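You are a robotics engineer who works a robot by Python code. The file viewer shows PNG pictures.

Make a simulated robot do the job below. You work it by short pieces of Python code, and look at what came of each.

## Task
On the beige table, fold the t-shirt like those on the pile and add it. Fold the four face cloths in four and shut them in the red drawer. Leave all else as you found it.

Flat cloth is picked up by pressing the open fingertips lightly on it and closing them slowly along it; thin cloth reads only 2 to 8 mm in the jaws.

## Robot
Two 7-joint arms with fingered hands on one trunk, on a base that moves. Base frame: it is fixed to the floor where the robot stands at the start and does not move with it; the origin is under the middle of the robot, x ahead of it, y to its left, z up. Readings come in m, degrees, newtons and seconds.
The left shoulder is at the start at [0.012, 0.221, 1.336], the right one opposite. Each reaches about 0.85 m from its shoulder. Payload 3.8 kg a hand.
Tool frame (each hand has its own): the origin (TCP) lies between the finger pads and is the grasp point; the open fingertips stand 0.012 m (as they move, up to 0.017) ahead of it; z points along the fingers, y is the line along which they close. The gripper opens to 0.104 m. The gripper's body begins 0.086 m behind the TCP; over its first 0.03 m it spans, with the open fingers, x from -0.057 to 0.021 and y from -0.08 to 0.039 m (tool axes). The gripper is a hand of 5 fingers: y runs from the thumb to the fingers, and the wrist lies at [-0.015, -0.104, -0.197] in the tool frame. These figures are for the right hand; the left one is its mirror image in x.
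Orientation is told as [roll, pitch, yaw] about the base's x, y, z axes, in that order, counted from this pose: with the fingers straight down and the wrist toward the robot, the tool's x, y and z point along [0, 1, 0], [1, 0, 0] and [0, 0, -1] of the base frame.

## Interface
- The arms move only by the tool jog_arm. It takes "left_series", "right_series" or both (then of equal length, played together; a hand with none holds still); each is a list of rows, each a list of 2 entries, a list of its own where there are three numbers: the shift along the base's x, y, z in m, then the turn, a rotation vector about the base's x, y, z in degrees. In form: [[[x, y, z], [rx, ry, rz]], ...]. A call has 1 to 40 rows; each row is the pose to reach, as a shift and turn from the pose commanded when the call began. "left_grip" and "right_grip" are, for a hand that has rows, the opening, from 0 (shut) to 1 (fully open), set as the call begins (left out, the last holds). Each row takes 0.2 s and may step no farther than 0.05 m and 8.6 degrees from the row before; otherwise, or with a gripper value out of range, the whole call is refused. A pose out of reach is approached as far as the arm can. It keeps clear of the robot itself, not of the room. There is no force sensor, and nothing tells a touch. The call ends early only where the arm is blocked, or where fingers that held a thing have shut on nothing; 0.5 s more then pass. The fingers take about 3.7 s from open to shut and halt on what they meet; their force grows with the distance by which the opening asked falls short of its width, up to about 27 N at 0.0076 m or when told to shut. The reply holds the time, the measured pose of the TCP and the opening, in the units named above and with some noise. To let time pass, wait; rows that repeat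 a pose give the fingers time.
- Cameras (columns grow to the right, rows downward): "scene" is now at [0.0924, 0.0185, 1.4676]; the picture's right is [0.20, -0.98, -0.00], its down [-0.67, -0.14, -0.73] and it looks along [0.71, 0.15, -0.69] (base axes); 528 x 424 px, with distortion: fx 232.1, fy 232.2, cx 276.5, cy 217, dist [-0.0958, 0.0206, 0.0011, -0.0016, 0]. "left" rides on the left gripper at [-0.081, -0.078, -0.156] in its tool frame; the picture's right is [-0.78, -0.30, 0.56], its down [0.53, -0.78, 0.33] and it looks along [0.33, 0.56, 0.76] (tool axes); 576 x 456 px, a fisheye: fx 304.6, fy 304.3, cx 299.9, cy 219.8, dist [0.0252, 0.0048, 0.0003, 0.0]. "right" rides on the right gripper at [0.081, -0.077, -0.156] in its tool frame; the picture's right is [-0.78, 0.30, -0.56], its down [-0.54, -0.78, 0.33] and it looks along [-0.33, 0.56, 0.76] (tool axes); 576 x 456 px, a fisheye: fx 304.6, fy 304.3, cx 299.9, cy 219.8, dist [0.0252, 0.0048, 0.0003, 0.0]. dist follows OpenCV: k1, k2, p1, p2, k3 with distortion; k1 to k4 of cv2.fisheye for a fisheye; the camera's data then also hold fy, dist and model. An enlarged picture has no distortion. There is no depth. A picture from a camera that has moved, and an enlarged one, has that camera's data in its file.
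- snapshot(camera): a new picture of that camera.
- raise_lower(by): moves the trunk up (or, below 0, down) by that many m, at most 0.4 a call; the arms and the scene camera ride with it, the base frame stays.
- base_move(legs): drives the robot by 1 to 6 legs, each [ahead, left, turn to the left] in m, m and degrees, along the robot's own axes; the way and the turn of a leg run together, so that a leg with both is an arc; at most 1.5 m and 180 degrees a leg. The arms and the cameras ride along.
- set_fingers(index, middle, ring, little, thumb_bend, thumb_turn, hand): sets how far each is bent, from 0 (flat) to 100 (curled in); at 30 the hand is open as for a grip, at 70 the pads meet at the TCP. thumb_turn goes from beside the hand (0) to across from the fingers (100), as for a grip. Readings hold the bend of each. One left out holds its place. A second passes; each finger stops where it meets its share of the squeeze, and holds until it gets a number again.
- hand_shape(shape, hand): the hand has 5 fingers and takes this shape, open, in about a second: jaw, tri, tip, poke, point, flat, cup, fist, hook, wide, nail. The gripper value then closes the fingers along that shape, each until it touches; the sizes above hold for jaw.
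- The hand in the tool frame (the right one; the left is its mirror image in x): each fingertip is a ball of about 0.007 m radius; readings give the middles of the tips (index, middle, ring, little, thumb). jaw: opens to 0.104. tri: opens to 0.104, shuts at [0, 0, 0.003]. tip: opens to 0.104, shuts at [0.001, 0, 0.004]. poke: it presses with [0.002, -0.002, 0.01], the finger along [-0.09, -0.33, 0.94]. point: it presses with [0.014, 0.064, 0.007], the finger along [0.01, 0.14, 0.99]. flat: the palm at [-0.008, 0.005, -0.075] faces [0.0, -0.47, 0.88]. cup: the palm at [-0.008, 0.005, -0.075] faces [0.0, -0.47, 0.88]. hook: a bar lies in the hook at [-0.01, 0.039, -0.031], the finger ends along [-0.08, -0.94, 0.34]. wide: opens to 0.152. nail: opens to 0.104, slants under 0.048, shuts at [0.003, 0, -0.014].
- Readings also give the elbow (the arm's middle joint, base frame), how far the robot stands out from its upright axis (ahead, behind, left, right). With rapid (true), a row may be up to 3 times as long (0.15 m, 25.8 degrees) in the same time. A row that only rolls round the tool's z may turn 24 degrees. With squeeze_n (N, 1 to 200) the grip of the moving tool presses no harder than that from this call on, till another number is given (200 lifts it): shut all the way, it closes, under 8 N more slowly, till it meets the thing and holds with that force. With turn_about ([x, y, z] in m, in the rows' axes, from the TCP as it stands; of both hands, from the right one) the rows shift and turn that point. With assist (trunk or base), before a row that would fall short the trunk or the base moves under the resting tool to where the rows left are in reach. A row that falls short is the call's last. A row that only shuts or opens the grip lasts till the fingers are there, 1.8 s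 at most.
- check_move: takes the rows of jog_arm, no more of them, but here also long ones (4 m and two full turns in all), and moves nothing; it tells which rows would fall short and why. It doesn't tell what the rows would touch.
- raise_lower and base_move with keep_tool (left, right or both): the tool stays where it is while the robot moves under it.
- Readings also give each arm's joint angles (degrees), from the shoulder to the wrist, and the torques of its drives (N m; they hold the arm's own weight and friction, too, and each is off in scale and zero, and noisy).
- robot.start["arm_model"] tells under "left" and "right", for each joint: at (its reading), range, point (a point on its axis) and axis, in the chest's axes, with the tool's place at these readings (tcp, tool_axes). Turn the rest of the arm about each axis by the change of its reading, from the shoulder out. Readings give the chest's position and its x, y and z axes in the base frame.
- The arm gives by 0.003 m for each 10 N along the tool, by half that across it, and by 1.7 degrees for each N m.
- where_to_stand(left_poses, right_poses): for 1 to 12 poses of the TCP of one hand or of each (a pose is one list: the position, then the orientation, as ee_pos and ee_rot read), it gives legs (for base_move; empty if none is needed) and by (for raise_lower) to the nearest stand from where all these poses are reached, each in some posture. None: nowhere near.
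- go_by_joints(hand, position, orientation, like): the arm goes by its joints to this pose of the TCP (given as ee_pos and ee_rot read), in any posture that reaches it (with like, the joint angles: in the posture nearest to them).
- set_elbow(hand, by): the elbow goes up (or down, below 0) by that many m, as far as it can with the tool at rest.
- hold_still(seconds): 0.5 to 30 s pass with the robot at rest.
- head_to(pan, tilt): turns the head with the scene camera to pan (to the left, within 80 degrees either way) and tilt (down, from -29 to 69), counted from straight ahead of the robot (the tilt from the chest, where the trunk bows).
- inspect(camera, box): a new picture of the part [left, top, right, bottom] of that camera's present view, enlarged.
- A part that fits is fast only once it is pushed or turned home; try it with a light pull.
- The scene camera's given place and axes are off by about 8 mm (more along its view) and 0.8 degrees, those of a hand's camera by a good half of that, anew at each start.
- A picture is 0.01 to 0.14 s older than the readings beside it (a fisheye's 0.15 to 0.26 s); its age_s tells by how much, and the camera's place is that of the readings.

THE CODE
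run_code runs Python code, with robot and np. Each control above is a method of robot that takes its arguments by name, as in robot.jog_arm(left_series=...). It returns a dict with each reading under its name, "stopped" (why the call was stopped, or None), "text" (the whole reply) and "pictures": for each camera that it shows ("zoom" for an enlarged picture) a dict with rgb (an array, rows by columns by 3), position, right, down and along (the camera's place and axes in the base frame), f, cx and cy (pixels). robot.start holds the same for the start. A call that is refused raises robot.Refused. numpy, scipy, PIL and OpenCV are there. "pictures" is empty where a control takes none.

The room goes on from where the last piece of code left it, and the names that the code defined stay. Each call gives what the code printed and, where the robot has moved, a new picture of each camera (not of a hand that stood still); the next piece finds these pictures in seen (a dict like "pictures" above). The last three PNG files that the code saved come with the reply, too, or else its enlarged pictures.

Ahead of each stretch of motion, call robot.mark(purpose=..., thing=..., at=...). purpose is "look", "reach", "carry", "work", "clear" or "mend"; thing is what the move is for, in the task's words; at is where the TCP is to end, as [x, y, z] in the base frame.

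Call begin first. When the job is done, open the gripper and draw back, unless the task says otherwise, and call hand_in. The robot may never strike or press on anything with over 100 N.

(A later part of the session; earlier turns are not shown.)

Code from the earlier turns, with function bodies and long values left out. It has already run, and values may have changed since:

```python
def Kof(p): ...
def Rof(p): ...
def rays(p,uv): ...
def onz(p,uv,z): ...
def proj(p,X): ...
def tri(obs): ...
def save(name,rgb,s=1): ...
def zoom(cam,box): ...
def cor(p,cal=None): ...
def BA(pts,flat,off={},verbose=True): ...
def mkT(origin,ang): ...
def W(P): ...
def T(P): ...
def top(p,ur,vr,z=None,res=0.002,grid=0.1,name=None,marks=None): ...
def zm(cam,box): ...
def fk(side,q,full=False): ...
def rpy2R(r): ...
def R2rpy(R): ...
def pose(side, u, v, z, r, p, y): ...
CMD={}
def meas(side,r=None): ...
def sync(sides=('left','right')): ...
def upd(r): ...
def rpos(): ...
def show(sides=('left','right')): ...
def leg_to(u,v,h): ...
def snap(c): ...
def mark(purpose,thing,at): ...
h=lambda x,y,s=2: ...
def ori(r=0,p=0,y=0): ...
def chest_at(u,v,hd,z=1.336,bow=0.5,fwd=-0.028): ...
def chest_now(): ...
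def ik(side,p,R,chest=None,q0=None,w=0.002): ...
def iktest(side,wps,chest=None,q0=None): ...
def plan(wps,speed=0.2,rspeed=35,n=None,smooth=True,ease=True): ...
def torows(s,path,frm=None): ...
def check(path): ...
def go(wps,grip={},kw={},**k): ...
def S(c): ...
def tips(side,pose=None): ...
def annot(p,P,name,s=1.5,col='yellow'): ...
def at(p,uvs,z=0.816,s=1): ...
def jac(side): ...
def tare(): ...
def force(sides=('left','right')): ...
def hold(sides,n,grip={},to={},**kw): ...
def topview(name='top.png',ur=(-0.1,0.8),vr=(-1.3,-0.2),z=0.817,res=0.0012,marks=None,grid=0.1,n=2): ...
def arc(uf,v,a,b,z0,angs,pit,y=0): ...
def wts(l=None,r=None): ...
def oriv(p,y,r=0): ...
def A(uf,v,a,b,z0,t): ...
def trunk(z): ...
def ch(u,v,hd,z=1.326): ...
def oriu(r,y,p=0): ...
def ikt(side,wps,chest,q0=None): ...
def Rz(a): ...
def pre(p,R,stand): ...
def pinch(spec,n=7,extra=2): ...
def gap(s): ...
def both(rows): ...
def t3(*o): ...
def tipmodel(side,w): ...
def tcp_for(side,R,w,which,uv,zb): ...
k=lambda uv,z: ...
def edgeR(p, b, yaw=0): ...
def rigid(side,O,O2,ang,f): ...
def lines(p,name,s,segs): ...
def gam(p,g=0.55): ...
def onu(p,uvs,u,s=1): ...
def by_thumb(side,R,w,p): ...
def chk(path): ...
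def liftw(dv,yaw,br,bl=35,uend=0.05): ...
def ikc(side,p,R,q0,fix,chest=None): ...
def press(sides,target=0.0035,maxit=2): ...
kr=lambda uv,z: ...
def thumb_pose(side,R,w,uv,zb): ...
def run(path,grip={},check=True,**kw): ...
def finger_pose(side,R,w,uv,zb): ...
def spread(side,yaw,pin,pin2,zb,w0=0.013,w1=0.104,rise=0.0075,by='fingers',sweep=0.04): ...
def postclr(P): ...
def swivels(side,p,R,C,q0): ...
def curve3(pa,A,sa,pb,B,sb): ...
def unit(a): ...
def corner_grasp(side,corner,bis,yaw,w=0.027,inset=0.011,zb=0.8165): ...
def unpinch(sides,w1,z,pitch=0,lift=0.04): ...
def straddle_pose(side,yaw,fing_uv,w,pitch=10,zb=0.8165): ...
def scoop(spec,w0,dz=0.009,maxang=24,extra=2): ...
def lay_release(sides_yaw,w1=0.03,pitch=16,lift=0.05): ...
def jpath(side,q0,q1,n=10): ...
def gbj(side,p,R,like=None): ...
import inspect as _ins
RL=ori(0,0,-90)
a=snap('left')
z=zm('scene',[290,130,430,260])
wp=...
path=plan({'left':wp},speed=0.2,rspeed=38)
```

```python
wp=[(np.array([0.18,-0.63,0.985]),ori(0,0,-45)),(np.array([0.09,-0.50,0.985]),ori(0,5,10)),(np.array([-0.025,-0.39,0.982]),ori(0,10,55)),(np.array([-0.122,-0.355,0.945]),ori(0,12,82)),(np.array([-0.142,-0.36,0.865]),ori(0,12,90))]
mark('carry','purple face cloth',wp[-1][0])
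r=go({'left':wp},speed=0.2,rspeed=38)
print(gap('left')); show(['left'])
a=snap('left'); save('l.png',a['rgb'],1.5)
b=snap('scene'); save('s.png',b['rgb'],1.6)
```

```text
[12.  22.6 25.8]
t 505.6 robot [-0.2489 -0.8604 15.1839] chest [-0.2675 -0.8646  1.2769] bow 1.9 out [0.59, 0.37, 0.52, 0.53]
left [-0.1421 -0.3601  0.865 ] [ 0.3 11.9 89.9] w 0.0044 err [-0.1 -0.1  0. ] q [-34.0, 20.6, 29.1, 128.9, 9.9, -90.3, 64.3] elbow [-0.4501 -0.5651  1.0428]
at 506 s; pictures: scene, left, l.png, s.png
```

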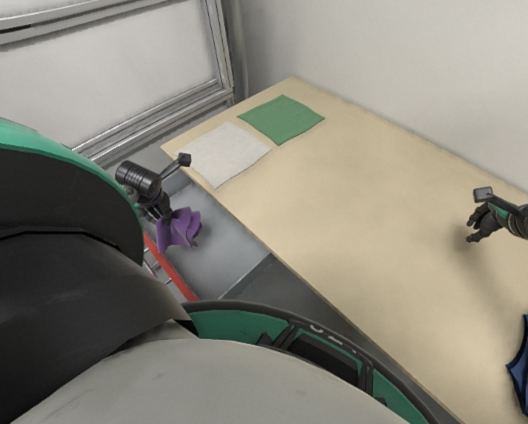

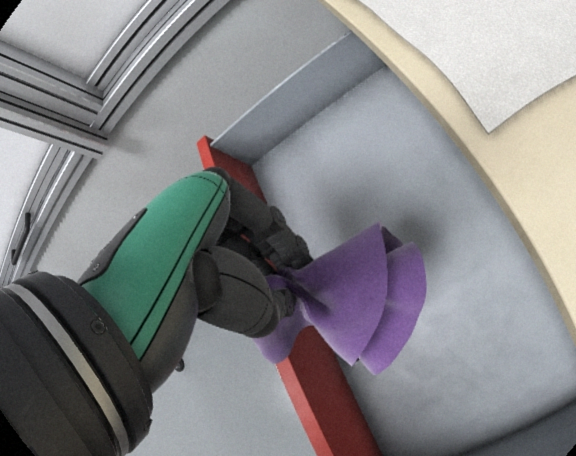

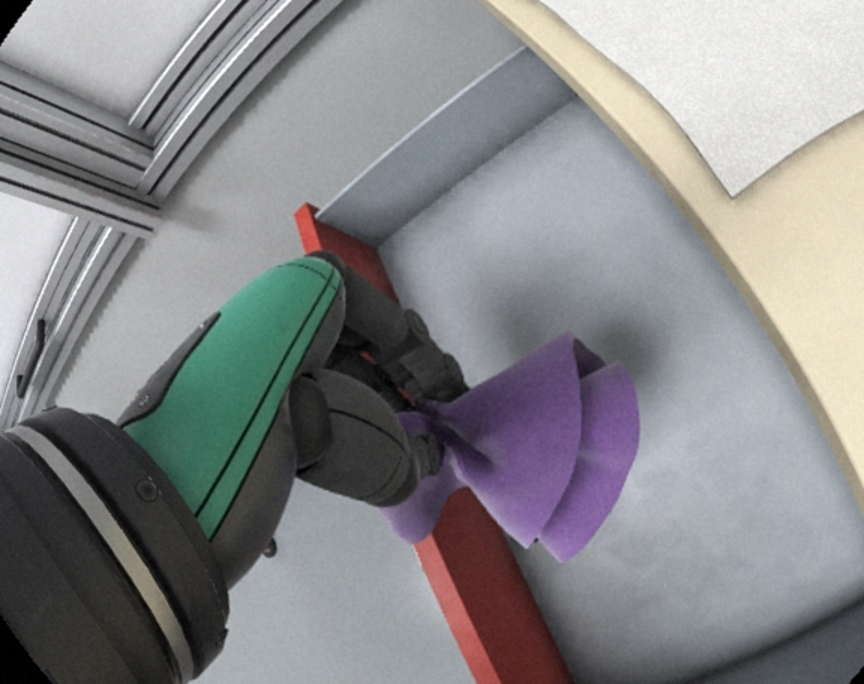

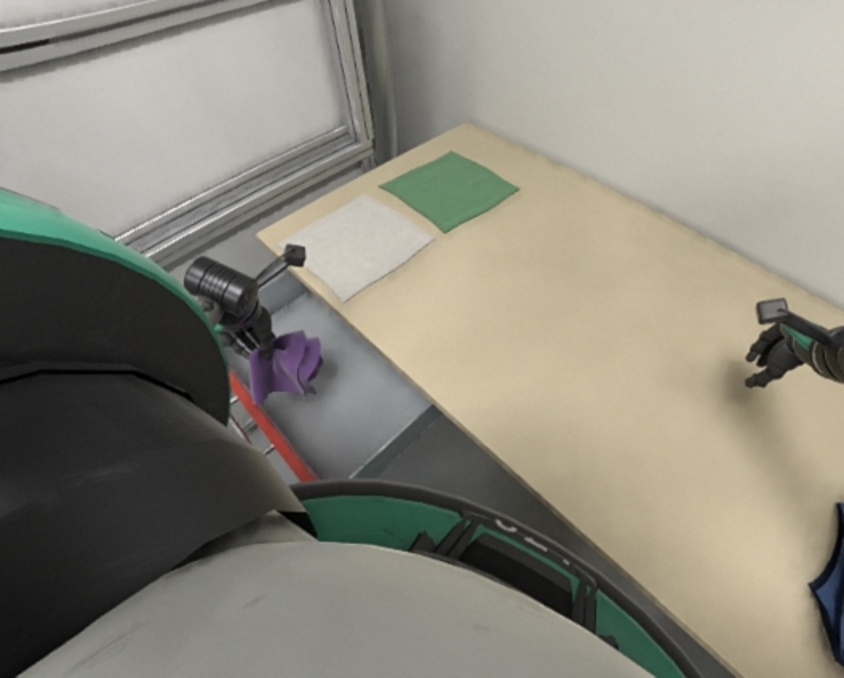

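```python
z=zm('scene',[125,180,225,265]); save('z.png',gam(z) if False else z['rgb'],1.6)
z2=zm('left',[220,180,460,400]); save('z2.png',z2['rgb'],1.5)
print(tips('left'))
```

```text
[[-0.137  -0.3574  0.8622]
 [-0.1534 -0.3473  0.8583]
 [-0.1692 -0.3435  0.8608]
 [-0.1834 -0.3518  0.876 ]
 [-0.16   -0.3687  0.8662]]
at 506 s; pictures: z.png, z2.png
```

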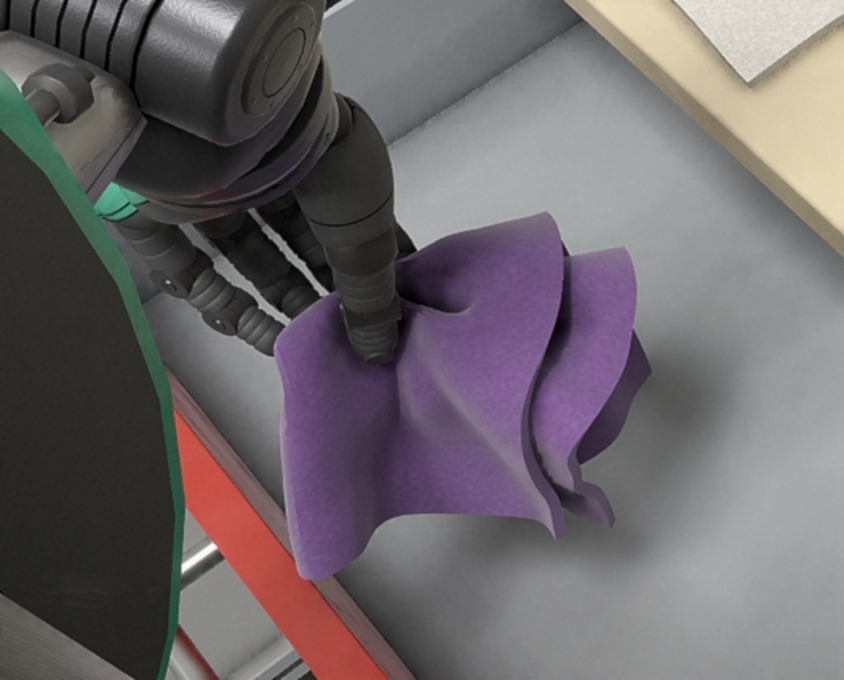

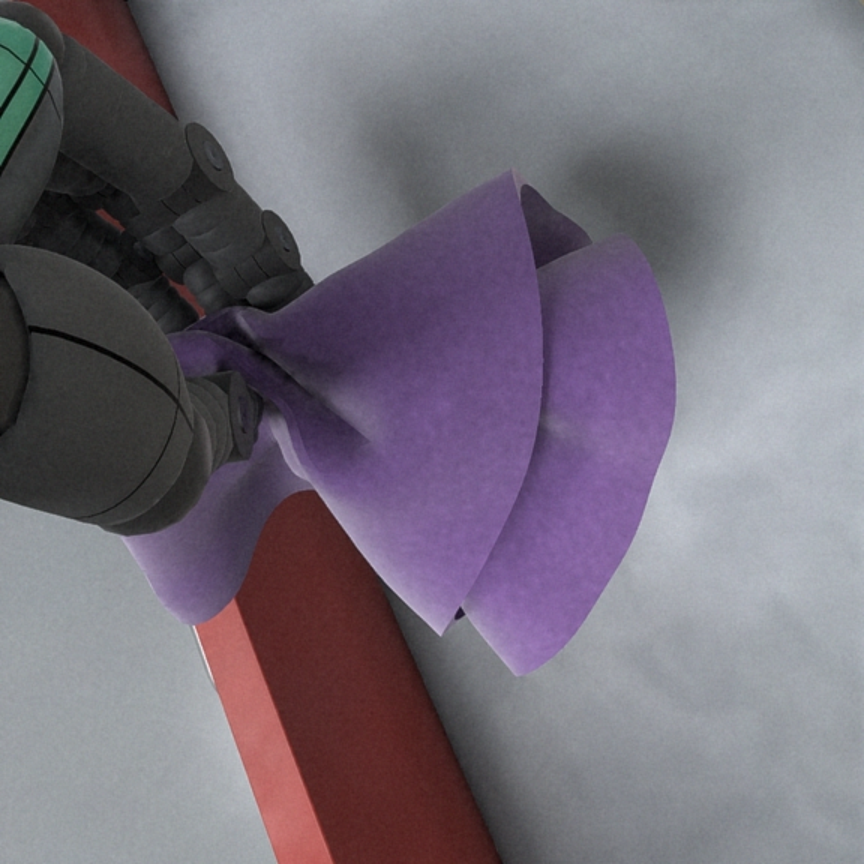

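```python
for n_,(a1,a2) in dict(A=((312,578),(205,624)),B=((560,538),(443,635)),C=((612,526),(520,675)),D=((548,213),(514,172)),E=((625,248),(630,237))).items():
    print(n_,t3((z,a1[0],a1[1],1.6),(z2,a2[0],a2[1],1.5)))
for zz in (0.72,0.75,0.78): print(zz, at(z,[(651,372)],zz,1.6))
```

```text
A (array([-0.2236, -0.402 ,  0.8133]), [0.003, 0.003])
B (array([-0.1605, -0.4333,  0.7955]), [0.0064, 0.0064])
C (array([-0.1447, -0.4463,  0.7999]), [0.0062, 0.0062])
D (array([-0.0842, -0.3509,  0.8434]), [0.0009, 0.0009])
E (array([-0.0714, -0.3722,  0.8273]), [0.0022, 0.0022])
0.72 [[-0.0789 -0.3524  0.72  ]]
0.75 [[-0.0835 -0.3729  0.75  ]]
0.78 [[-0.0881 -0.3935  0.78  ]]
at 506 s; pictures: none, as the robot has not moved
```

```python
wp=[(np.array([-0.112,-0.395,0.83]),ori(0,14,90)),(np.array([-0.107,-0.40,0.79]),ori(0,17,90)),(np.array([-0.107,-0.365,0.762]),ori(0,20,90)),(np.array([-0.107,-0.31,0.735]),ori(0,23,90)),(np.array([-0.107,-0.25,0.714]),ori(0,25,90))]
path=plan({'left':wp},speed=0.1,rspeed=30)
print(len(path['left']),chk(path))
mark('carry','purple face cloth',wp[-1][0])
r=run(path)
print(gap('left')); show(['left'])
z=zm('scene',[115,150,235,260]); save('z.png',z['rgb'],1.6)
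a=snap('left'); save('l.png',a['rgb'],1.5)
```

```text
15 ['every row is in reach']
[13.1 23.7 26.9]
t 509.6 robot [-0.2489 -0.8604 15.1839] chest [-0.268  -0.8653  1.2767] bow 1.9 out [0.59, 0.37, 0.63, 0.53]
left [-0.1066 -0.2495  0.7158] [ 0.4 24.9 90.3] w 0.0041 err [0.4 0.5 1.8] q [-6.4, 30.6, 22.3, 72.6, 22.6, -70.6, 48.9] elbow [-0.3389 -0.4907  1.029 ]
at 510 s; pictures: scene, left, z.png, l.png
```

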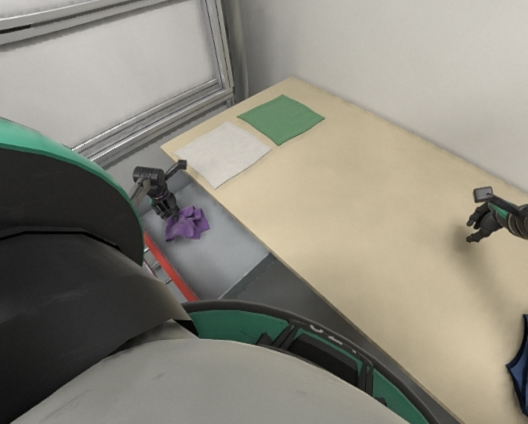

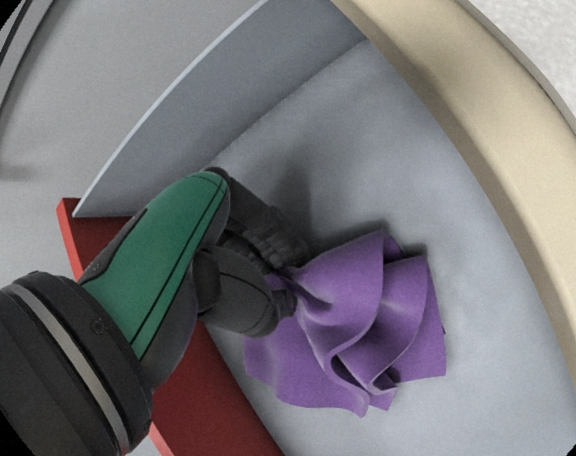

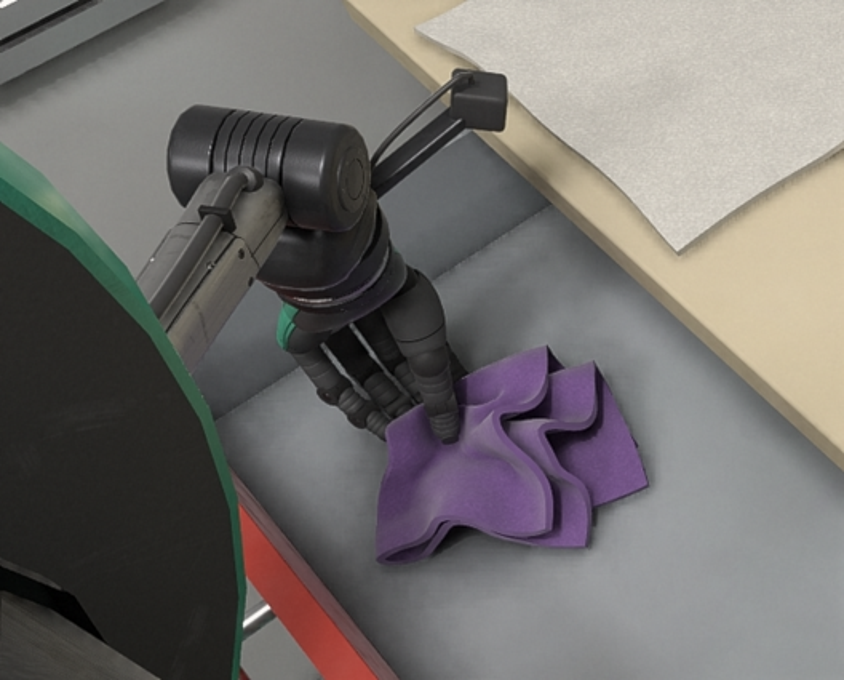

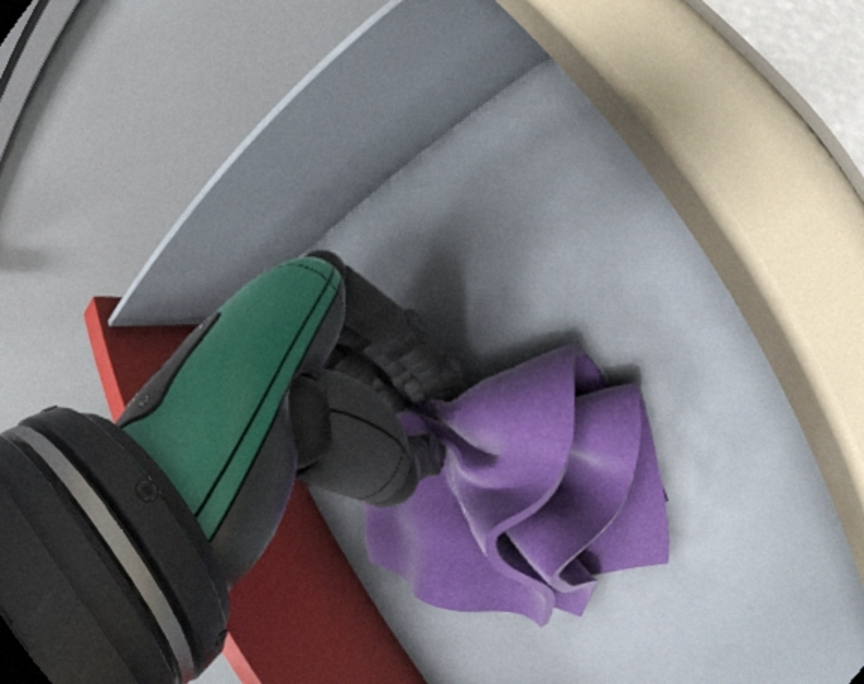

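```python
print(tips('left'))
mark('clear','purple face cloth',(-0.107,-0.235,0.79))
wp=[(np.array([-0.107,-0.25,0.718]),ori(0,24,90)),(np.array([-0.107,-0.249,0.721]),ori(0,22,90)),(np.array([-0.107,-0.247,0.724]),ori(0,20,90)),(np.array([-0.107,-0.243,0.727]),ori(0,18,90)),(np.array([-0.107,-0.238,0.731]),ori(0,16,90)),(np.array([-0.107,-0.232,0.74]),ori(0,14,90)),(np.array([-0.107,-0.228,0.76]),ori(0,12,90)),(np.array([-0.107,-0.228,0.785]),ori(0,12,90)),(np.array([-0.107,-0.23,0.80]),ori(0,12,90))]
path={'left':wp}
print(type(plan({'left':wp})['left'][0]))
r=run(path,grip={'left':0.33})
print(gap('left')); show(['left'])
z=zm('scene',[115,150,235,260]); save('z.png',z['rgb'],1.6)
a=snap('left'); save('l.png',a['rgb'],1.5)
```

```text
[[-0.1015 -0.2474  0.7125]
 [-0.118  -0.2386  0.7064]
 [-0.1338 -0.2344  0.708 ]
 [-0.1479 -0.2392  0.7247]
 [-0.124  -0.2583  0.7203]]
<class 'tuple'>
[49.5 49.8 49.5]
t 511.7 robot [-0.2489 -0.8604 15.1839] chest [-0.2676 -0.8644  1.2769] bow 1.9 out [0.59, 0.37, 0.64, 0.53]
left [-0.1067 -0.2302  0.7997] [ 0.3 11.9 90.2] w 0.0347 err [ 0.3 -0.2 -0.3] q [-15.8, 31.5, 26.4, 94.0, 14.5, -76.3, 57.1] elbow [-0.3778 -0.4954  1.037 ]
at 512 s; pictures: scene, left, z.png, l.png
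```

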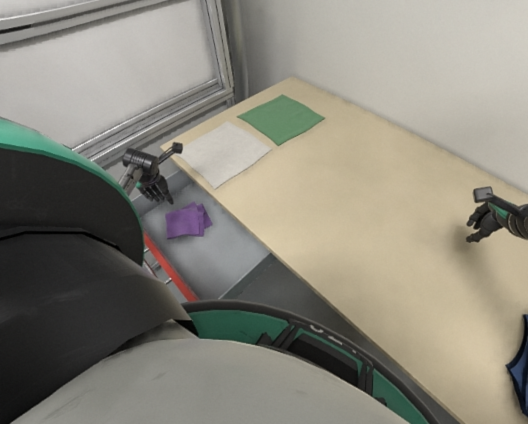

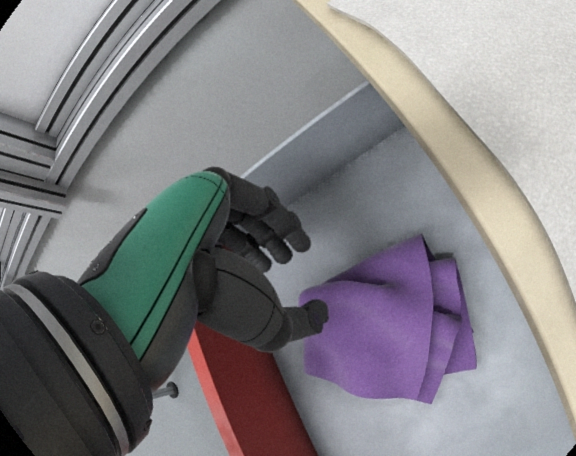

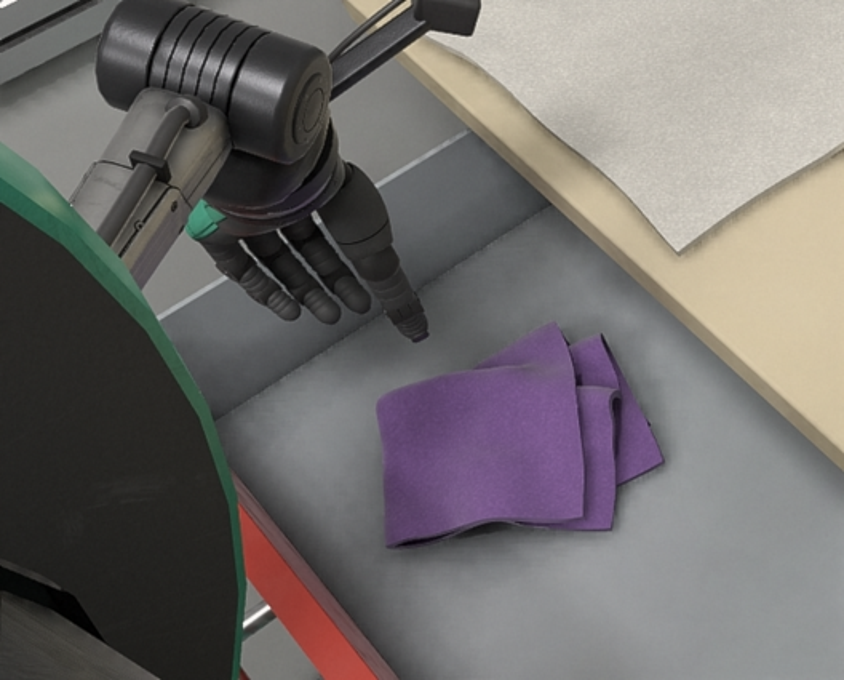

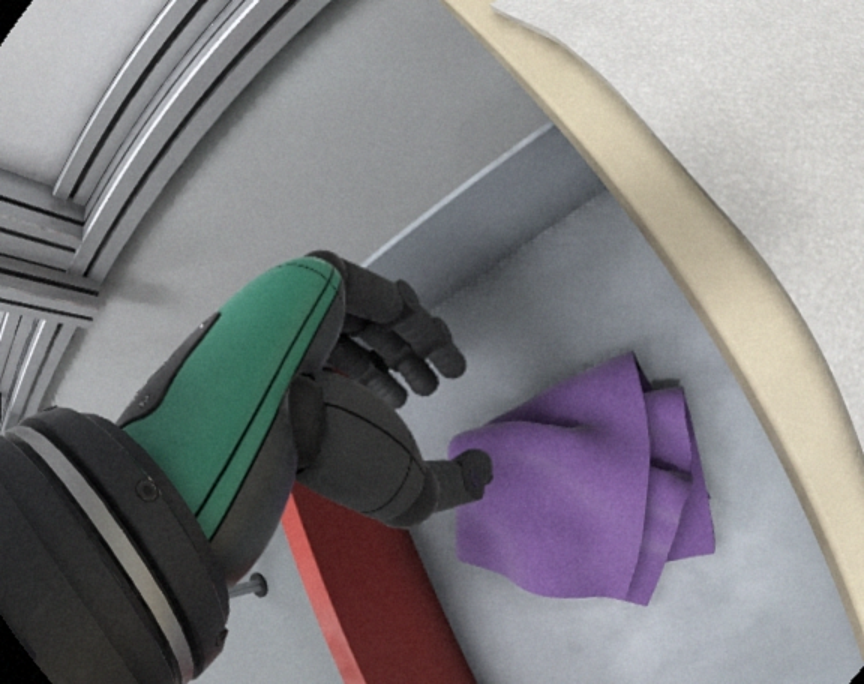

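```python
z2=zm('left',[280,200,500,420]); save('z2.png',z2['rgb'],1.5)
im=top([z],(-0.25,0.02),(-0.5,-0.12),0.70,res=0.0005,grid=0.05,name='top.png')
im=top([z2],(-0.25,0.02),(-0.5,-0.12),0.70,res=0.0005,grid=0.05,name='top2.png')
```

```text
at 512 s; pictures: z2.png, top.png, top2.png
```

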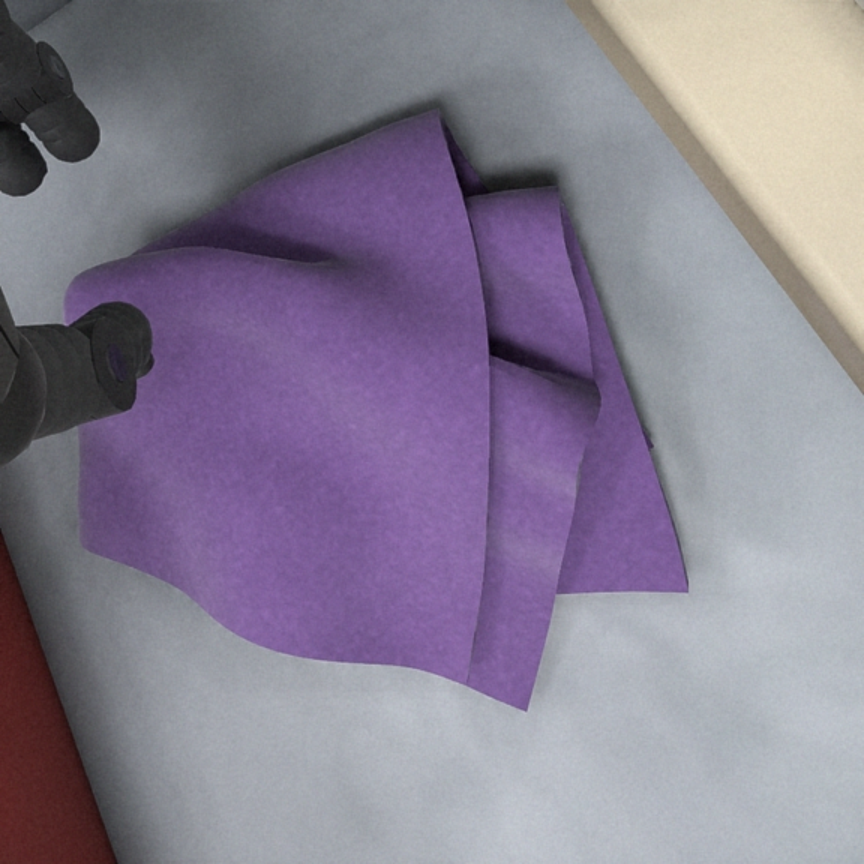

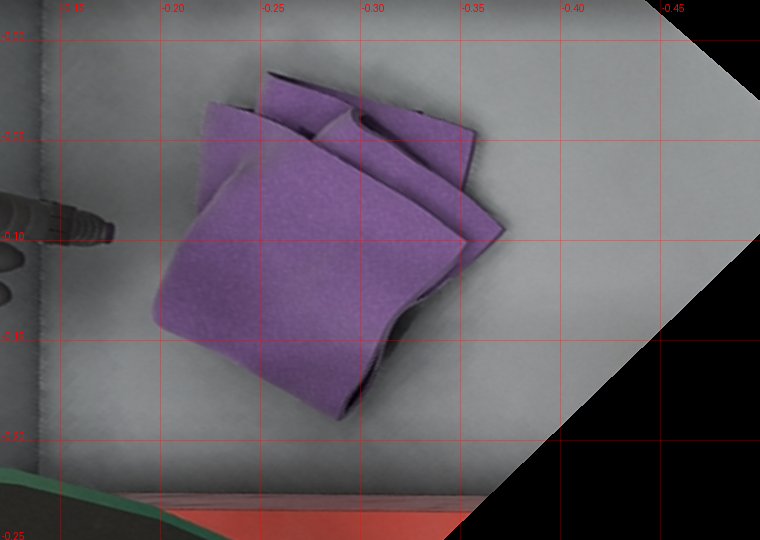

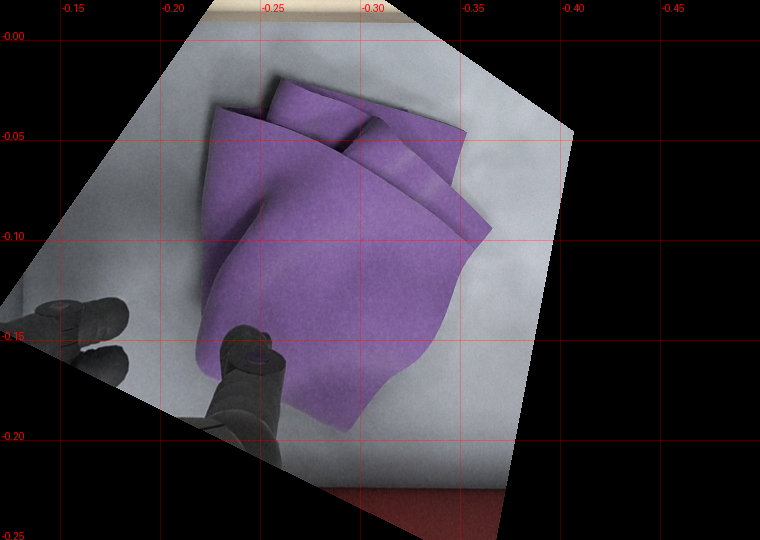

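```python
for w_ in (0.03,0.052,0.065,0.08): print(w_, np.round(tipmodel('left',w_),4).tolist())
for yaw in (-90,90):
    print(yaw); ikt('left',[(np.array([0.15,-0.55,0.9]),ori(0,0,0)),(np.array([0.2,-0.62,0.88]),ori(0,0,yaw/2)),(np.array([0.215,-0.66,0.832]),ori(0,0,yaw))],chest_now(),q0=np.array([28,24,-21,105,20,-87,0.]))
Rd=ori(0,0,20)
wp=[(np.array([-0.10,-0.24,0.86]),ori(0,10,82)),(np.array([-0.02,-0.27,0.895]),ori(0,6,60)),(np.array([0.11,-0.295,0.875]),ori(0,1,28)),(np.array([0.15,-0.30,0.845]),Rd),(np.array([0.15,-0.30,0.8325]),Rd),(np.array([0.15,-0.755,0.83]),Rd)]
path=plan({'left':wp},speed=0.2,rspeed=38); print(len(path['left']),chk(path))
topview(ur=(-0.1,0.65),vr=(-0.7,0.05),res=0.001)
```

```text
0.03 [[-0.006, 0.022, 0.004], [0.011, 0.022, 0.004], [0.0275, 0.023, 0.0], [0.043, 0.024, -0.013], [0.0, -0.023, 0.003]]
0.052 [[-0.006, 0.033, 0.004], [0.011, 0.033, 0.004], [0.0275, 0.034, 0.0], [0.043, 0.035, -0.013], [0.0, -0.034, 0.003]]
0.065 [[-0.006, 0.0395, 0.004], [0.011, 0.0395, 0.004], [0.0275, 0.0405, 0.0], [0.043, 0.0415, -0.013], [0.0, -0.0405, 0.003]]
0.08 [[-0.006, 0.047, 0.004], [0.011, 0.047, 0.004], [0.0275, 0.048, 0.0], [0.043, 0.049, -0.013], [0.0, -0.048, 0.003]]
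-90
  l [ 0.15 -0.55  0.9 ] err 0mm 0deg [  6  24 -12 113  23 -73   5] elb [-0.27 -0.52  1.01] wr [ 0.05 -0.53  1.1 ]
  l [ 0.2  -0.62  0.88] err 0mm 0deg [ 23  19 -20  90  49 -76 -41] elb [-0.19 -0.53  1.02] wr [ 0.14 -0.54  1.08]
  l [ 0.215 -0.66   0.832] err 0mm 0deg [ 41   8 -27  54  59 -88 -90] elb [-0.1  -0.56  1.07] wr [ 0.23 -0.56  1.03]
90
  l [ 0.15 -0.55  0.9 ] err 0mm 0deg [  6  24 -12 113  23 -73   5] elb [-0.27 -0.52  1.01] wr [ 0.05 -0.53  1.1 ]
  l [ 0.2  -0.62  0.88] err 0mm 0deg [ 15   2 -26  98 -23 -87  52] elb [-0.2  -0.62  1.  ] wr [ 0.12 -0.68  1.08]
  l [ 0.215 -0.66   0.832] err 0mm 0deg [  28  -16  -24   63  -39 -100   98] elb [-0.12 -0.69  1.04] wr [ 0.2  -0.76  1.03]
34 ['every row is in reach']
at 512 s; pictures: scene, top.png
```

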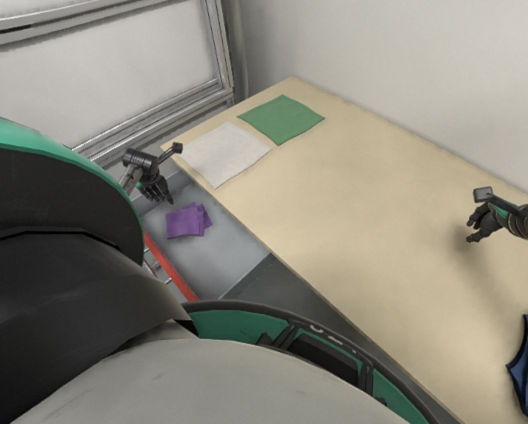

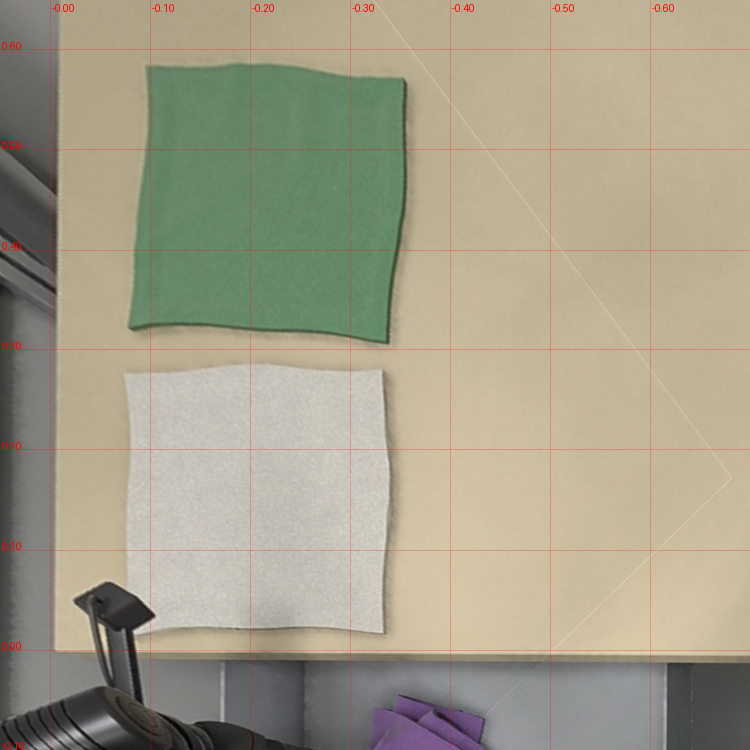

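```python
Rd=ori(0,0,5)
wp=[(np.array([-0.10,-0.24,0.86]),ori(0,10,80)),(np.array([-0.02,-0.27,0.895]),ori(0,6,52)),(np.array([0.11,-0.298,0.875]),ori(0,1,15)),(np.array([0.15,-0.305,0.848]),Rd),(np.array([0.15,-0.305,0.831]),Rd)]
mark('reach','white face cloth',wp[-1][0])
r=go({'left':wp},grip={'left':0.5},speed=0.18,rspeed=38)
show(['left'])
```

```text
t 515.1 robot [-0.249  -0.8604 15.1839] chest [-0.2679 -0.8647  1.277 ] bow 1.9 out [0.6, 0.37, 0.51, 0.53]
left [ 0.1503 -0.3057  0.8316] [0.2 0.1 5.2] w 0.0506 err [ 0.3 -0.7  0.6] q [17.6, 40.9, -8.3, 72.1, 53.6, -51.6, -20.4] elbow [-0.253  -0.4359  1.069 ]
at 515 s; pictures: scene, left
```

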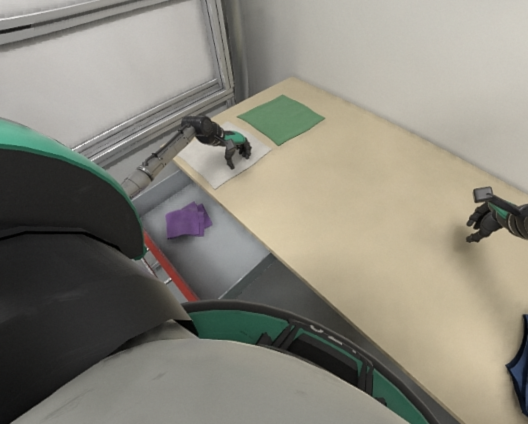

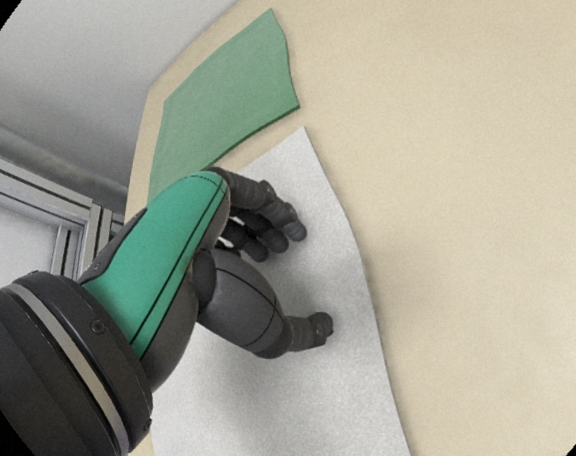

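```python
wp=[(np.array([0.15,-0.306,0.829]),Rd),(np.array([0.158,-0.45,0.829]),Rd),(np.array([0.17,-0.76,0.8295]),Rd)]
mark('carry','white face cloth',wp[-1][0])
path=plan({'left':wp[1:]},speed=0.15)
path['left']=[wp[0]]+[(np.array([p[0],p[1],0.829+0.0005*(abs(p[1])-0.306)/0.454]),R) for p,R in path['left']]
r=run(path)
show(['left'])
topview(ur=(-0.1,0.5),vr=(-1.0,-0.3),res=0.0008,grid=0.05)
```

```text
t 519.1 robot [-0.2489 -0.8604 15.1839] chest [-0.2678 -0.8646  1.2771] bow 1.9 out [0.59, 0.37, 0.35, 0.53]
left [ 0.1701 -0.76    0.8327] [ 0.3 -0.2  5.2] w 0.052 err [ 0.1 -0.   3.2] q [15.9, 12.1, -47.9, 100.0, -5.3, -71.6, 41.2] elbow [-0.2123 -0.5783  0.999 ]
at 519 s; pictures: scene, left, top.png
```

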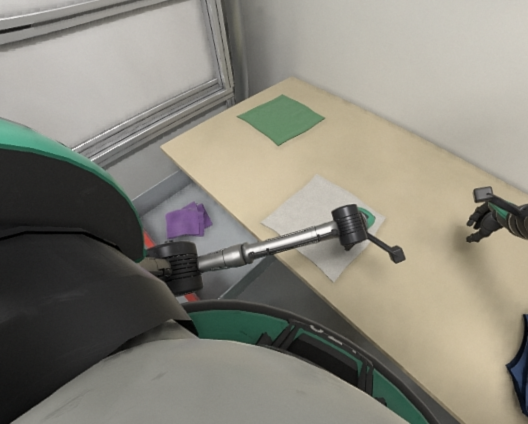

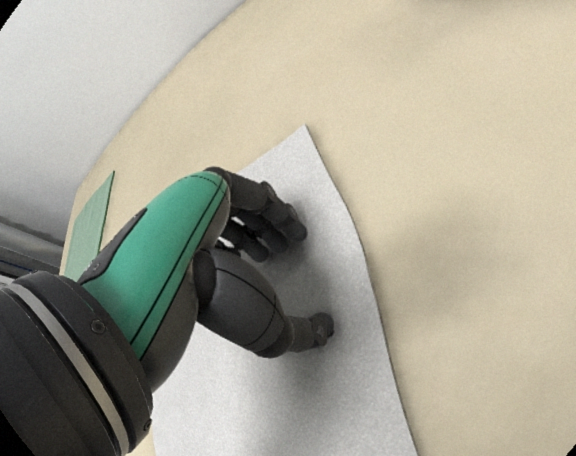

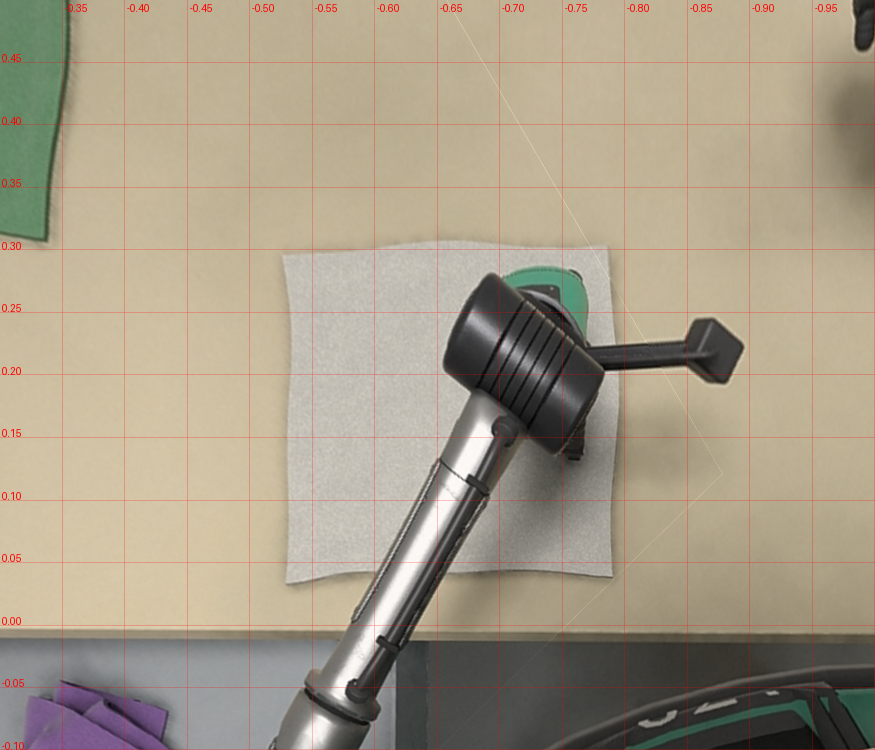

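```python
def midlift_poses(mL,mR,inset=0.021,roll=4):
    mL=np.array(mL); mR=np.array(mR); d=(mL-mR)/np.linalg.norm(mL-mR)
    yaw=np.degrees(np.arctan2(-d[0],d[1]))
    pL=mL-d*inset; pR=mR+d*inset
    return pL,pR,yaw,ori(-roll,0,yaw),ori(roll,0,yaw)
pL,pR,yw,RLl,RRr=midlift_poses((0.165,-0.532),(0.1705,-0.795))
print(pL,pR,yw)
print('cam L',RLl@np.array([-0.081,-0.078,-0.156]),'cam R',RRr@np.array([0.081,-0.077,-0.156]))
P3=lambda p,z: np.array([p[0],p[1],z])
wL=[(np.array([0.17,-0.745,0.855]),Rd),(np.array([0.167,-0.62,0.868]),RLl),(P3(pL,0.858),RLl),(P3(pL,0.845),RLl),(P3(pL,0.8305),RLl)]
wR=[(np.array([0.31,-0.955,0.925]),ori(1,0,8)),(np.array([0.23,-0.86,0.895]),ori(3,0,4)),(P3(pR,0.862),RRr),(P3(pR,0.845),RRr),(P3(pR,0.8305),RRr)]
path=plan({'left':wL,'right':wR},speed=0.18)
print(len(path['left']),chk(path))
for (a_,_),(b_,_) in zip(path['left'],path['right']): print(np.round(a_,3),np.round(b_,3))
```

```text
[ 0.1654 -0.553 ] [ 0.1701 -0.774 ] 1.198026086509717
cam L [-0.0765 -0.0715  0.1613] cam R [-0.0784  0.0683  0.1613]
10 ['every row is in reach']
[ 0.17  -0.752  0.847] [ 0.319 -0.962  0.927]
[ 0.17  -0.73   0.859] [ 0.297 -0.942  0.921]
[ 0.169 -0.696  0.864] [ 0.275 -0.919  0.914]
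[ 0.168 -0.659  0.867] [ 0.255 -0.892  0.906]
[ 0.167 -0.626  0.868] [ 0.235 -0.866  0.897]
[ 0.167 -0.6    0.868] [ 0.213 -0.837  0.889]
[ 0.166 -0.574  0.865] [ 0.19  -0.803  0.881]
[ 0.166 -0.556  0.861] [ 0.173 -0.778  0.871]
[ 0.165 -0.553  0.847] [ 0.17  -0.774  0.847]
[ 0.165 -0.553  0.83 ] [ 0.17  -0.774  0.83 ]
at 519 s; pictures: scene
```

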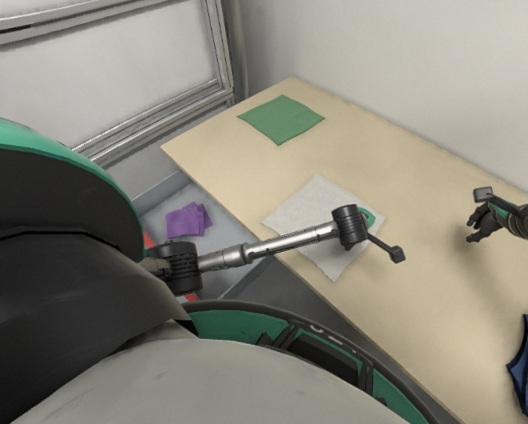

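```python
pl=path['left']; pr=path['right']
pl=[(np.array([0.17,-0.76,0.839]),Rd)]+pl[:-1]+[(P3(pL,0.836),RLl),pl[-1]]
pr=[(np.array([0.326,-0.967,0.929]),CMD['right'][1])]+pr[:-1]+[(P3(pR,0.836),RRr),pr[-1]]
mark('reach','white face cloth',P3(pL,0.8305))
r=run({'left':pl,'right':pr},grip={'left':0.5,'right':0.5})
show()
topview(ur=(-0.05,0.4),vr=(-0.95,-0.4),res=0.0007,grid=0.05)
```

```text
t 522.0 robot [-0.249  -0.8604 15.1839] chest [-0.2684 -0.865   1.2768] bow 1.8 out [0.55, 0.37, 0.46, 0.4]
left [ 0.1658 -0.5533  0.8322] [-3.7 -0.3  1.3] w 0.0522 err [ 0.4 -0.3  1.7] q [12.4, 36.2, -28.5, 100.7, 29.1, -55.1, 18.6] elbow [-0.2632 -0.4673  1.0409]
right [ 0.1705 -0.7758  0.8327] [ 4.3 -0.2  1.3] w 0.052 err [ 0.4 -1.8  2.2] q [32.1, 26.5, -68.1, 103.8, 1.4, -81.6, 84.0] elbow [ 0.0001 -1.1294  1.045 ]
at 522 s; pictures: scene, right, left, top.png
```

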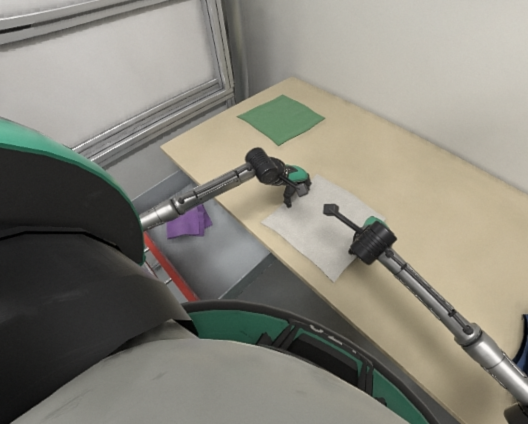

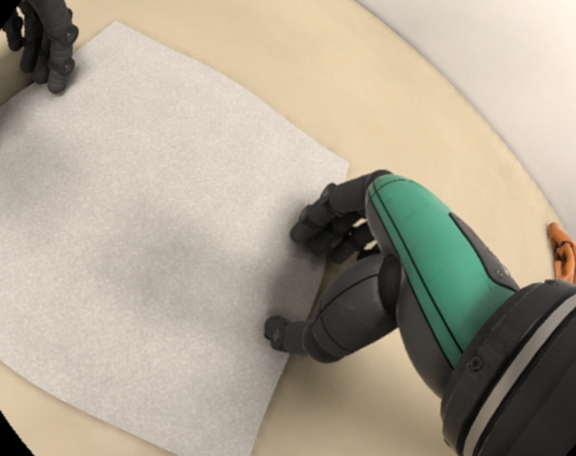

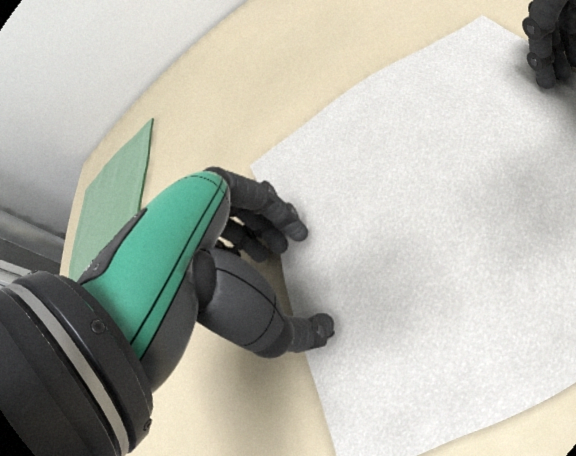

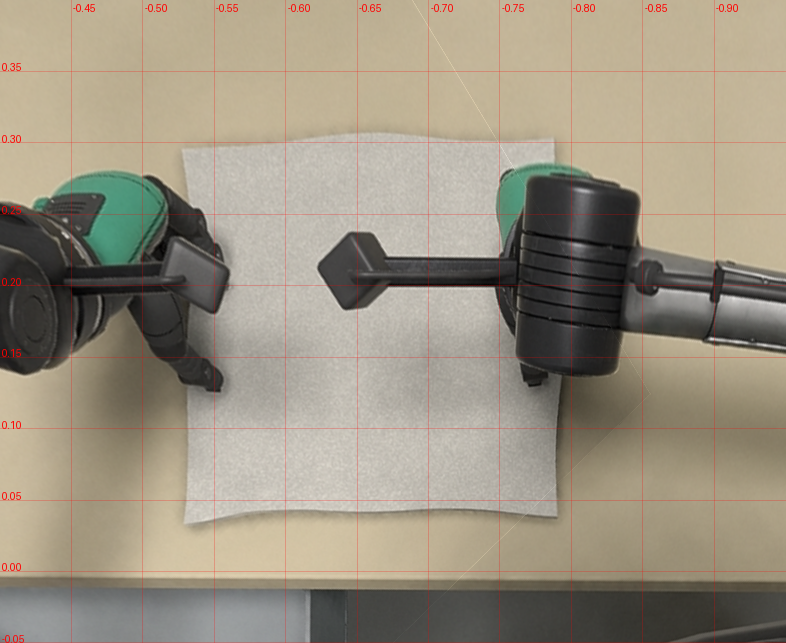

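```python
print(at(seen['right'],[(348,163),(117,20)],0.8185)); print(at(seen['left'],[(251,165),(484,16)],0.8185))
mark('work','white face cloth',P3(pL,0.83))
r=hold(['left','right'],11,grip={'left':0.0,'right':0.0},to={'left':(P3(pL,0.8298),RLl),'right':(P3(pR,0.8302),RRr)})
print(gap('left'),gap('right')); show()
```

```text
Traceback (most recent call last):
  File "code216", line 2, in <module>
    print(at(seen['right'],[(348,163),(117,20)],0.8185)); print(at(seen['left'],[(251,165),(484,16)],0.8185))
          ~~^^^^^^^^^^^^^^^^^^^^^^^^^^^^^^^^^^^^^^^^^^^
  File "code13", line 10, in at
    def at(p,uvs,z=0.816,s=1): return T(onz(cor(p),(np.array(uvs,float).reshape(-1,2)+.5)/s-.5,z))
                                            ~~~^^^
  File "code4", line 5, in cor
    cal=(cal or CAL)[p['cam']]
                     ~^^^^^^^
KeyError: 'cam'
at 522 s; pictures: none, as the robot has not moved
```

```python
pr_=snap('right'); pl_=snap('left')
print(at(pr_,[(348,163),(117,20)],0.8185)); print(at(pl_,[(251,165),(484,16)],0.8185))
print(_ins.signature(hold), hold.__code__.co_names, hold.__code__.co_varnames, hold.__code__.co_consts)
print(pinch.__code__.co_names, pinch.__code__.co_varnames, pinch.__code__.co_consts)
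```

```text
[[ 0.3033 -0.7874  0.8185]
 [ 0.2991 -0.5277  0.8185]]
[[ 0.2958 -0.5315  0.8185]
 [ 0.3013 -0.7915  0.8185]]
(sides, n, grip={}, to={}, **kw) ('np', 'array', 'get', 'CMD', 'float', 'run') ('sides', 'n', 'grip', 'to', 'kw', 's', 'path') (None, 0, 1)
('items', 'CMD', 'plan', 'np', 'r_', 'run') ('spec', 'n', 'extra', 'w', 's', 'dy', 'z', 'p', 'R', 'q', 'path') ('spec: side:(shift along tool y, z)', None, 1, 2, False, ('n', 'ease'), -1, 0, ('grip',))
at 522 s; pictures: none, as the robot has not moved
```

```python
mark('work','white face cloth',P3(pL,0.83))
r=run({'left':[(P3(pL,0.8298),RLl)]*11,'right':[(P3(pR,0.8302),RRr)]*11},grip={'left':0.0,'right':0.0})
print(gap('left'),gap('right')); show()
```

```text
[15.3 15.7 12.4] [17.6 17.5 12.4]
t 526.7 robot [-0.2489 -0.8604 15.1839] chest [-0.2688 -0.8654  1.2767] bow 1.8 out [0.53, 0.37, 0.46, 0.4]
left [ 0.1658 -0.5546  0.833 ] [-3.8 -0.4  1.3] w 0.0 err [ 0.3 -1.6  3.2] q [12.5, 36.1, -28.5, 100.7, 29.3, -55.1, 18.5] elbow [-0.2633 -0.467   1.04  ]
right [ 0.17   -0.7757  0.8329] [ 4.4 -0.1  1.3] w 0.0 err [-0.  -1.7  2.7] q [32.1, 26.4, -68.1, 103.8, 1.5, -81.6, 84.0] elbow [ 0.0001 -1.1294  1.045 ]
at 527 s; pictures: scene, right, left
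```

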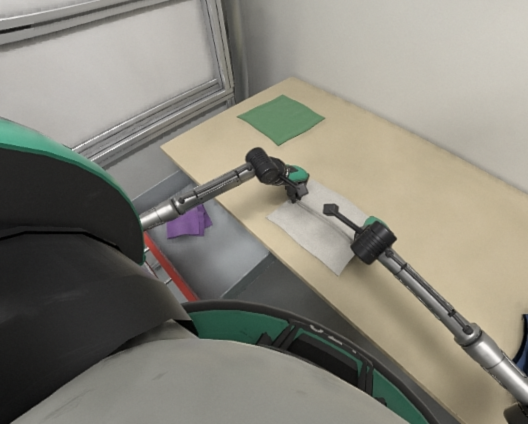

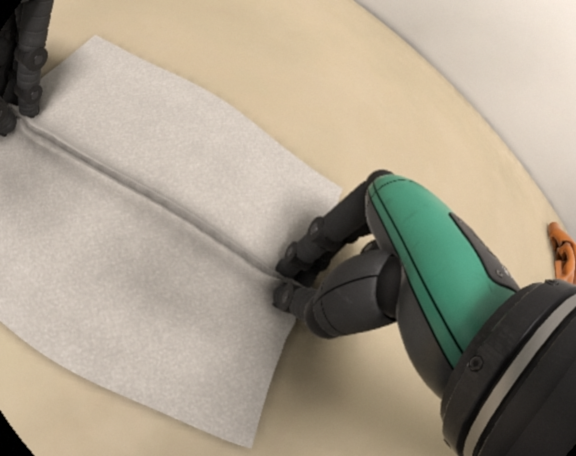

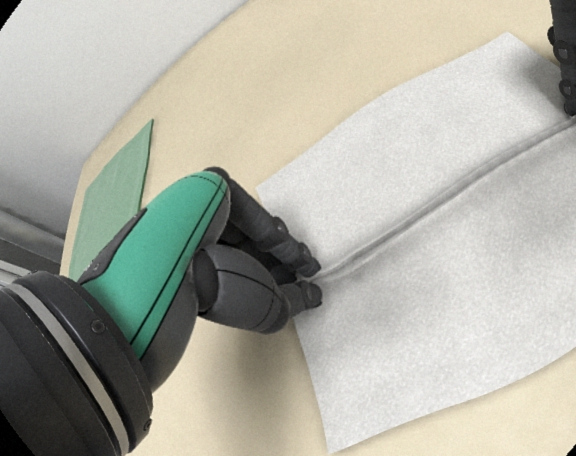

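```python
pr_=snap('right'); pl_=snap('left')
print(at(pr_,[(341,190),(252,447),(97,36)],0.8185)); print(at(pl_,[(257,188),(329,452),(509,33)],0.8185))
print(tips('left'),tips('right'))
topview(ur=(-0.05,0.4),vr=(-0.95,-0.4),res=0.0007,grid=0.05)
```

```text
[[ 0.268  -0.7886  0.8185]
 [ 0.0619 -0.7881  0.8185]
 [ 0.2681 -0.5323  0.8185]]
[[ 0.2668 -0.5327  0.8185]
 [ 0.058  -0.53    0.8185]
 [ 0.2676 -0.7919  0.8185]]
[[ 0.1693 -0.5611  0.8291]
 [ 0.1693 -0.5408  0.828 ]
 [ 0.1657 -0.5269  0.8308]
 [ 0.1668 -0.5119  0.8427]
 [ 0.1539 -0.5551  0.829 ]] [[ 0.1742 -0.7677  0.8287]
 [ 0.1744 -0.7833  0.8272]
 [ 0.1698 -0.8036  0.8308]
 [ 0.1724 -0.8187  0.842 ]
 [ 0.1567 -0.775   0.829 ]]
at 527 s; pictures: top.png
```

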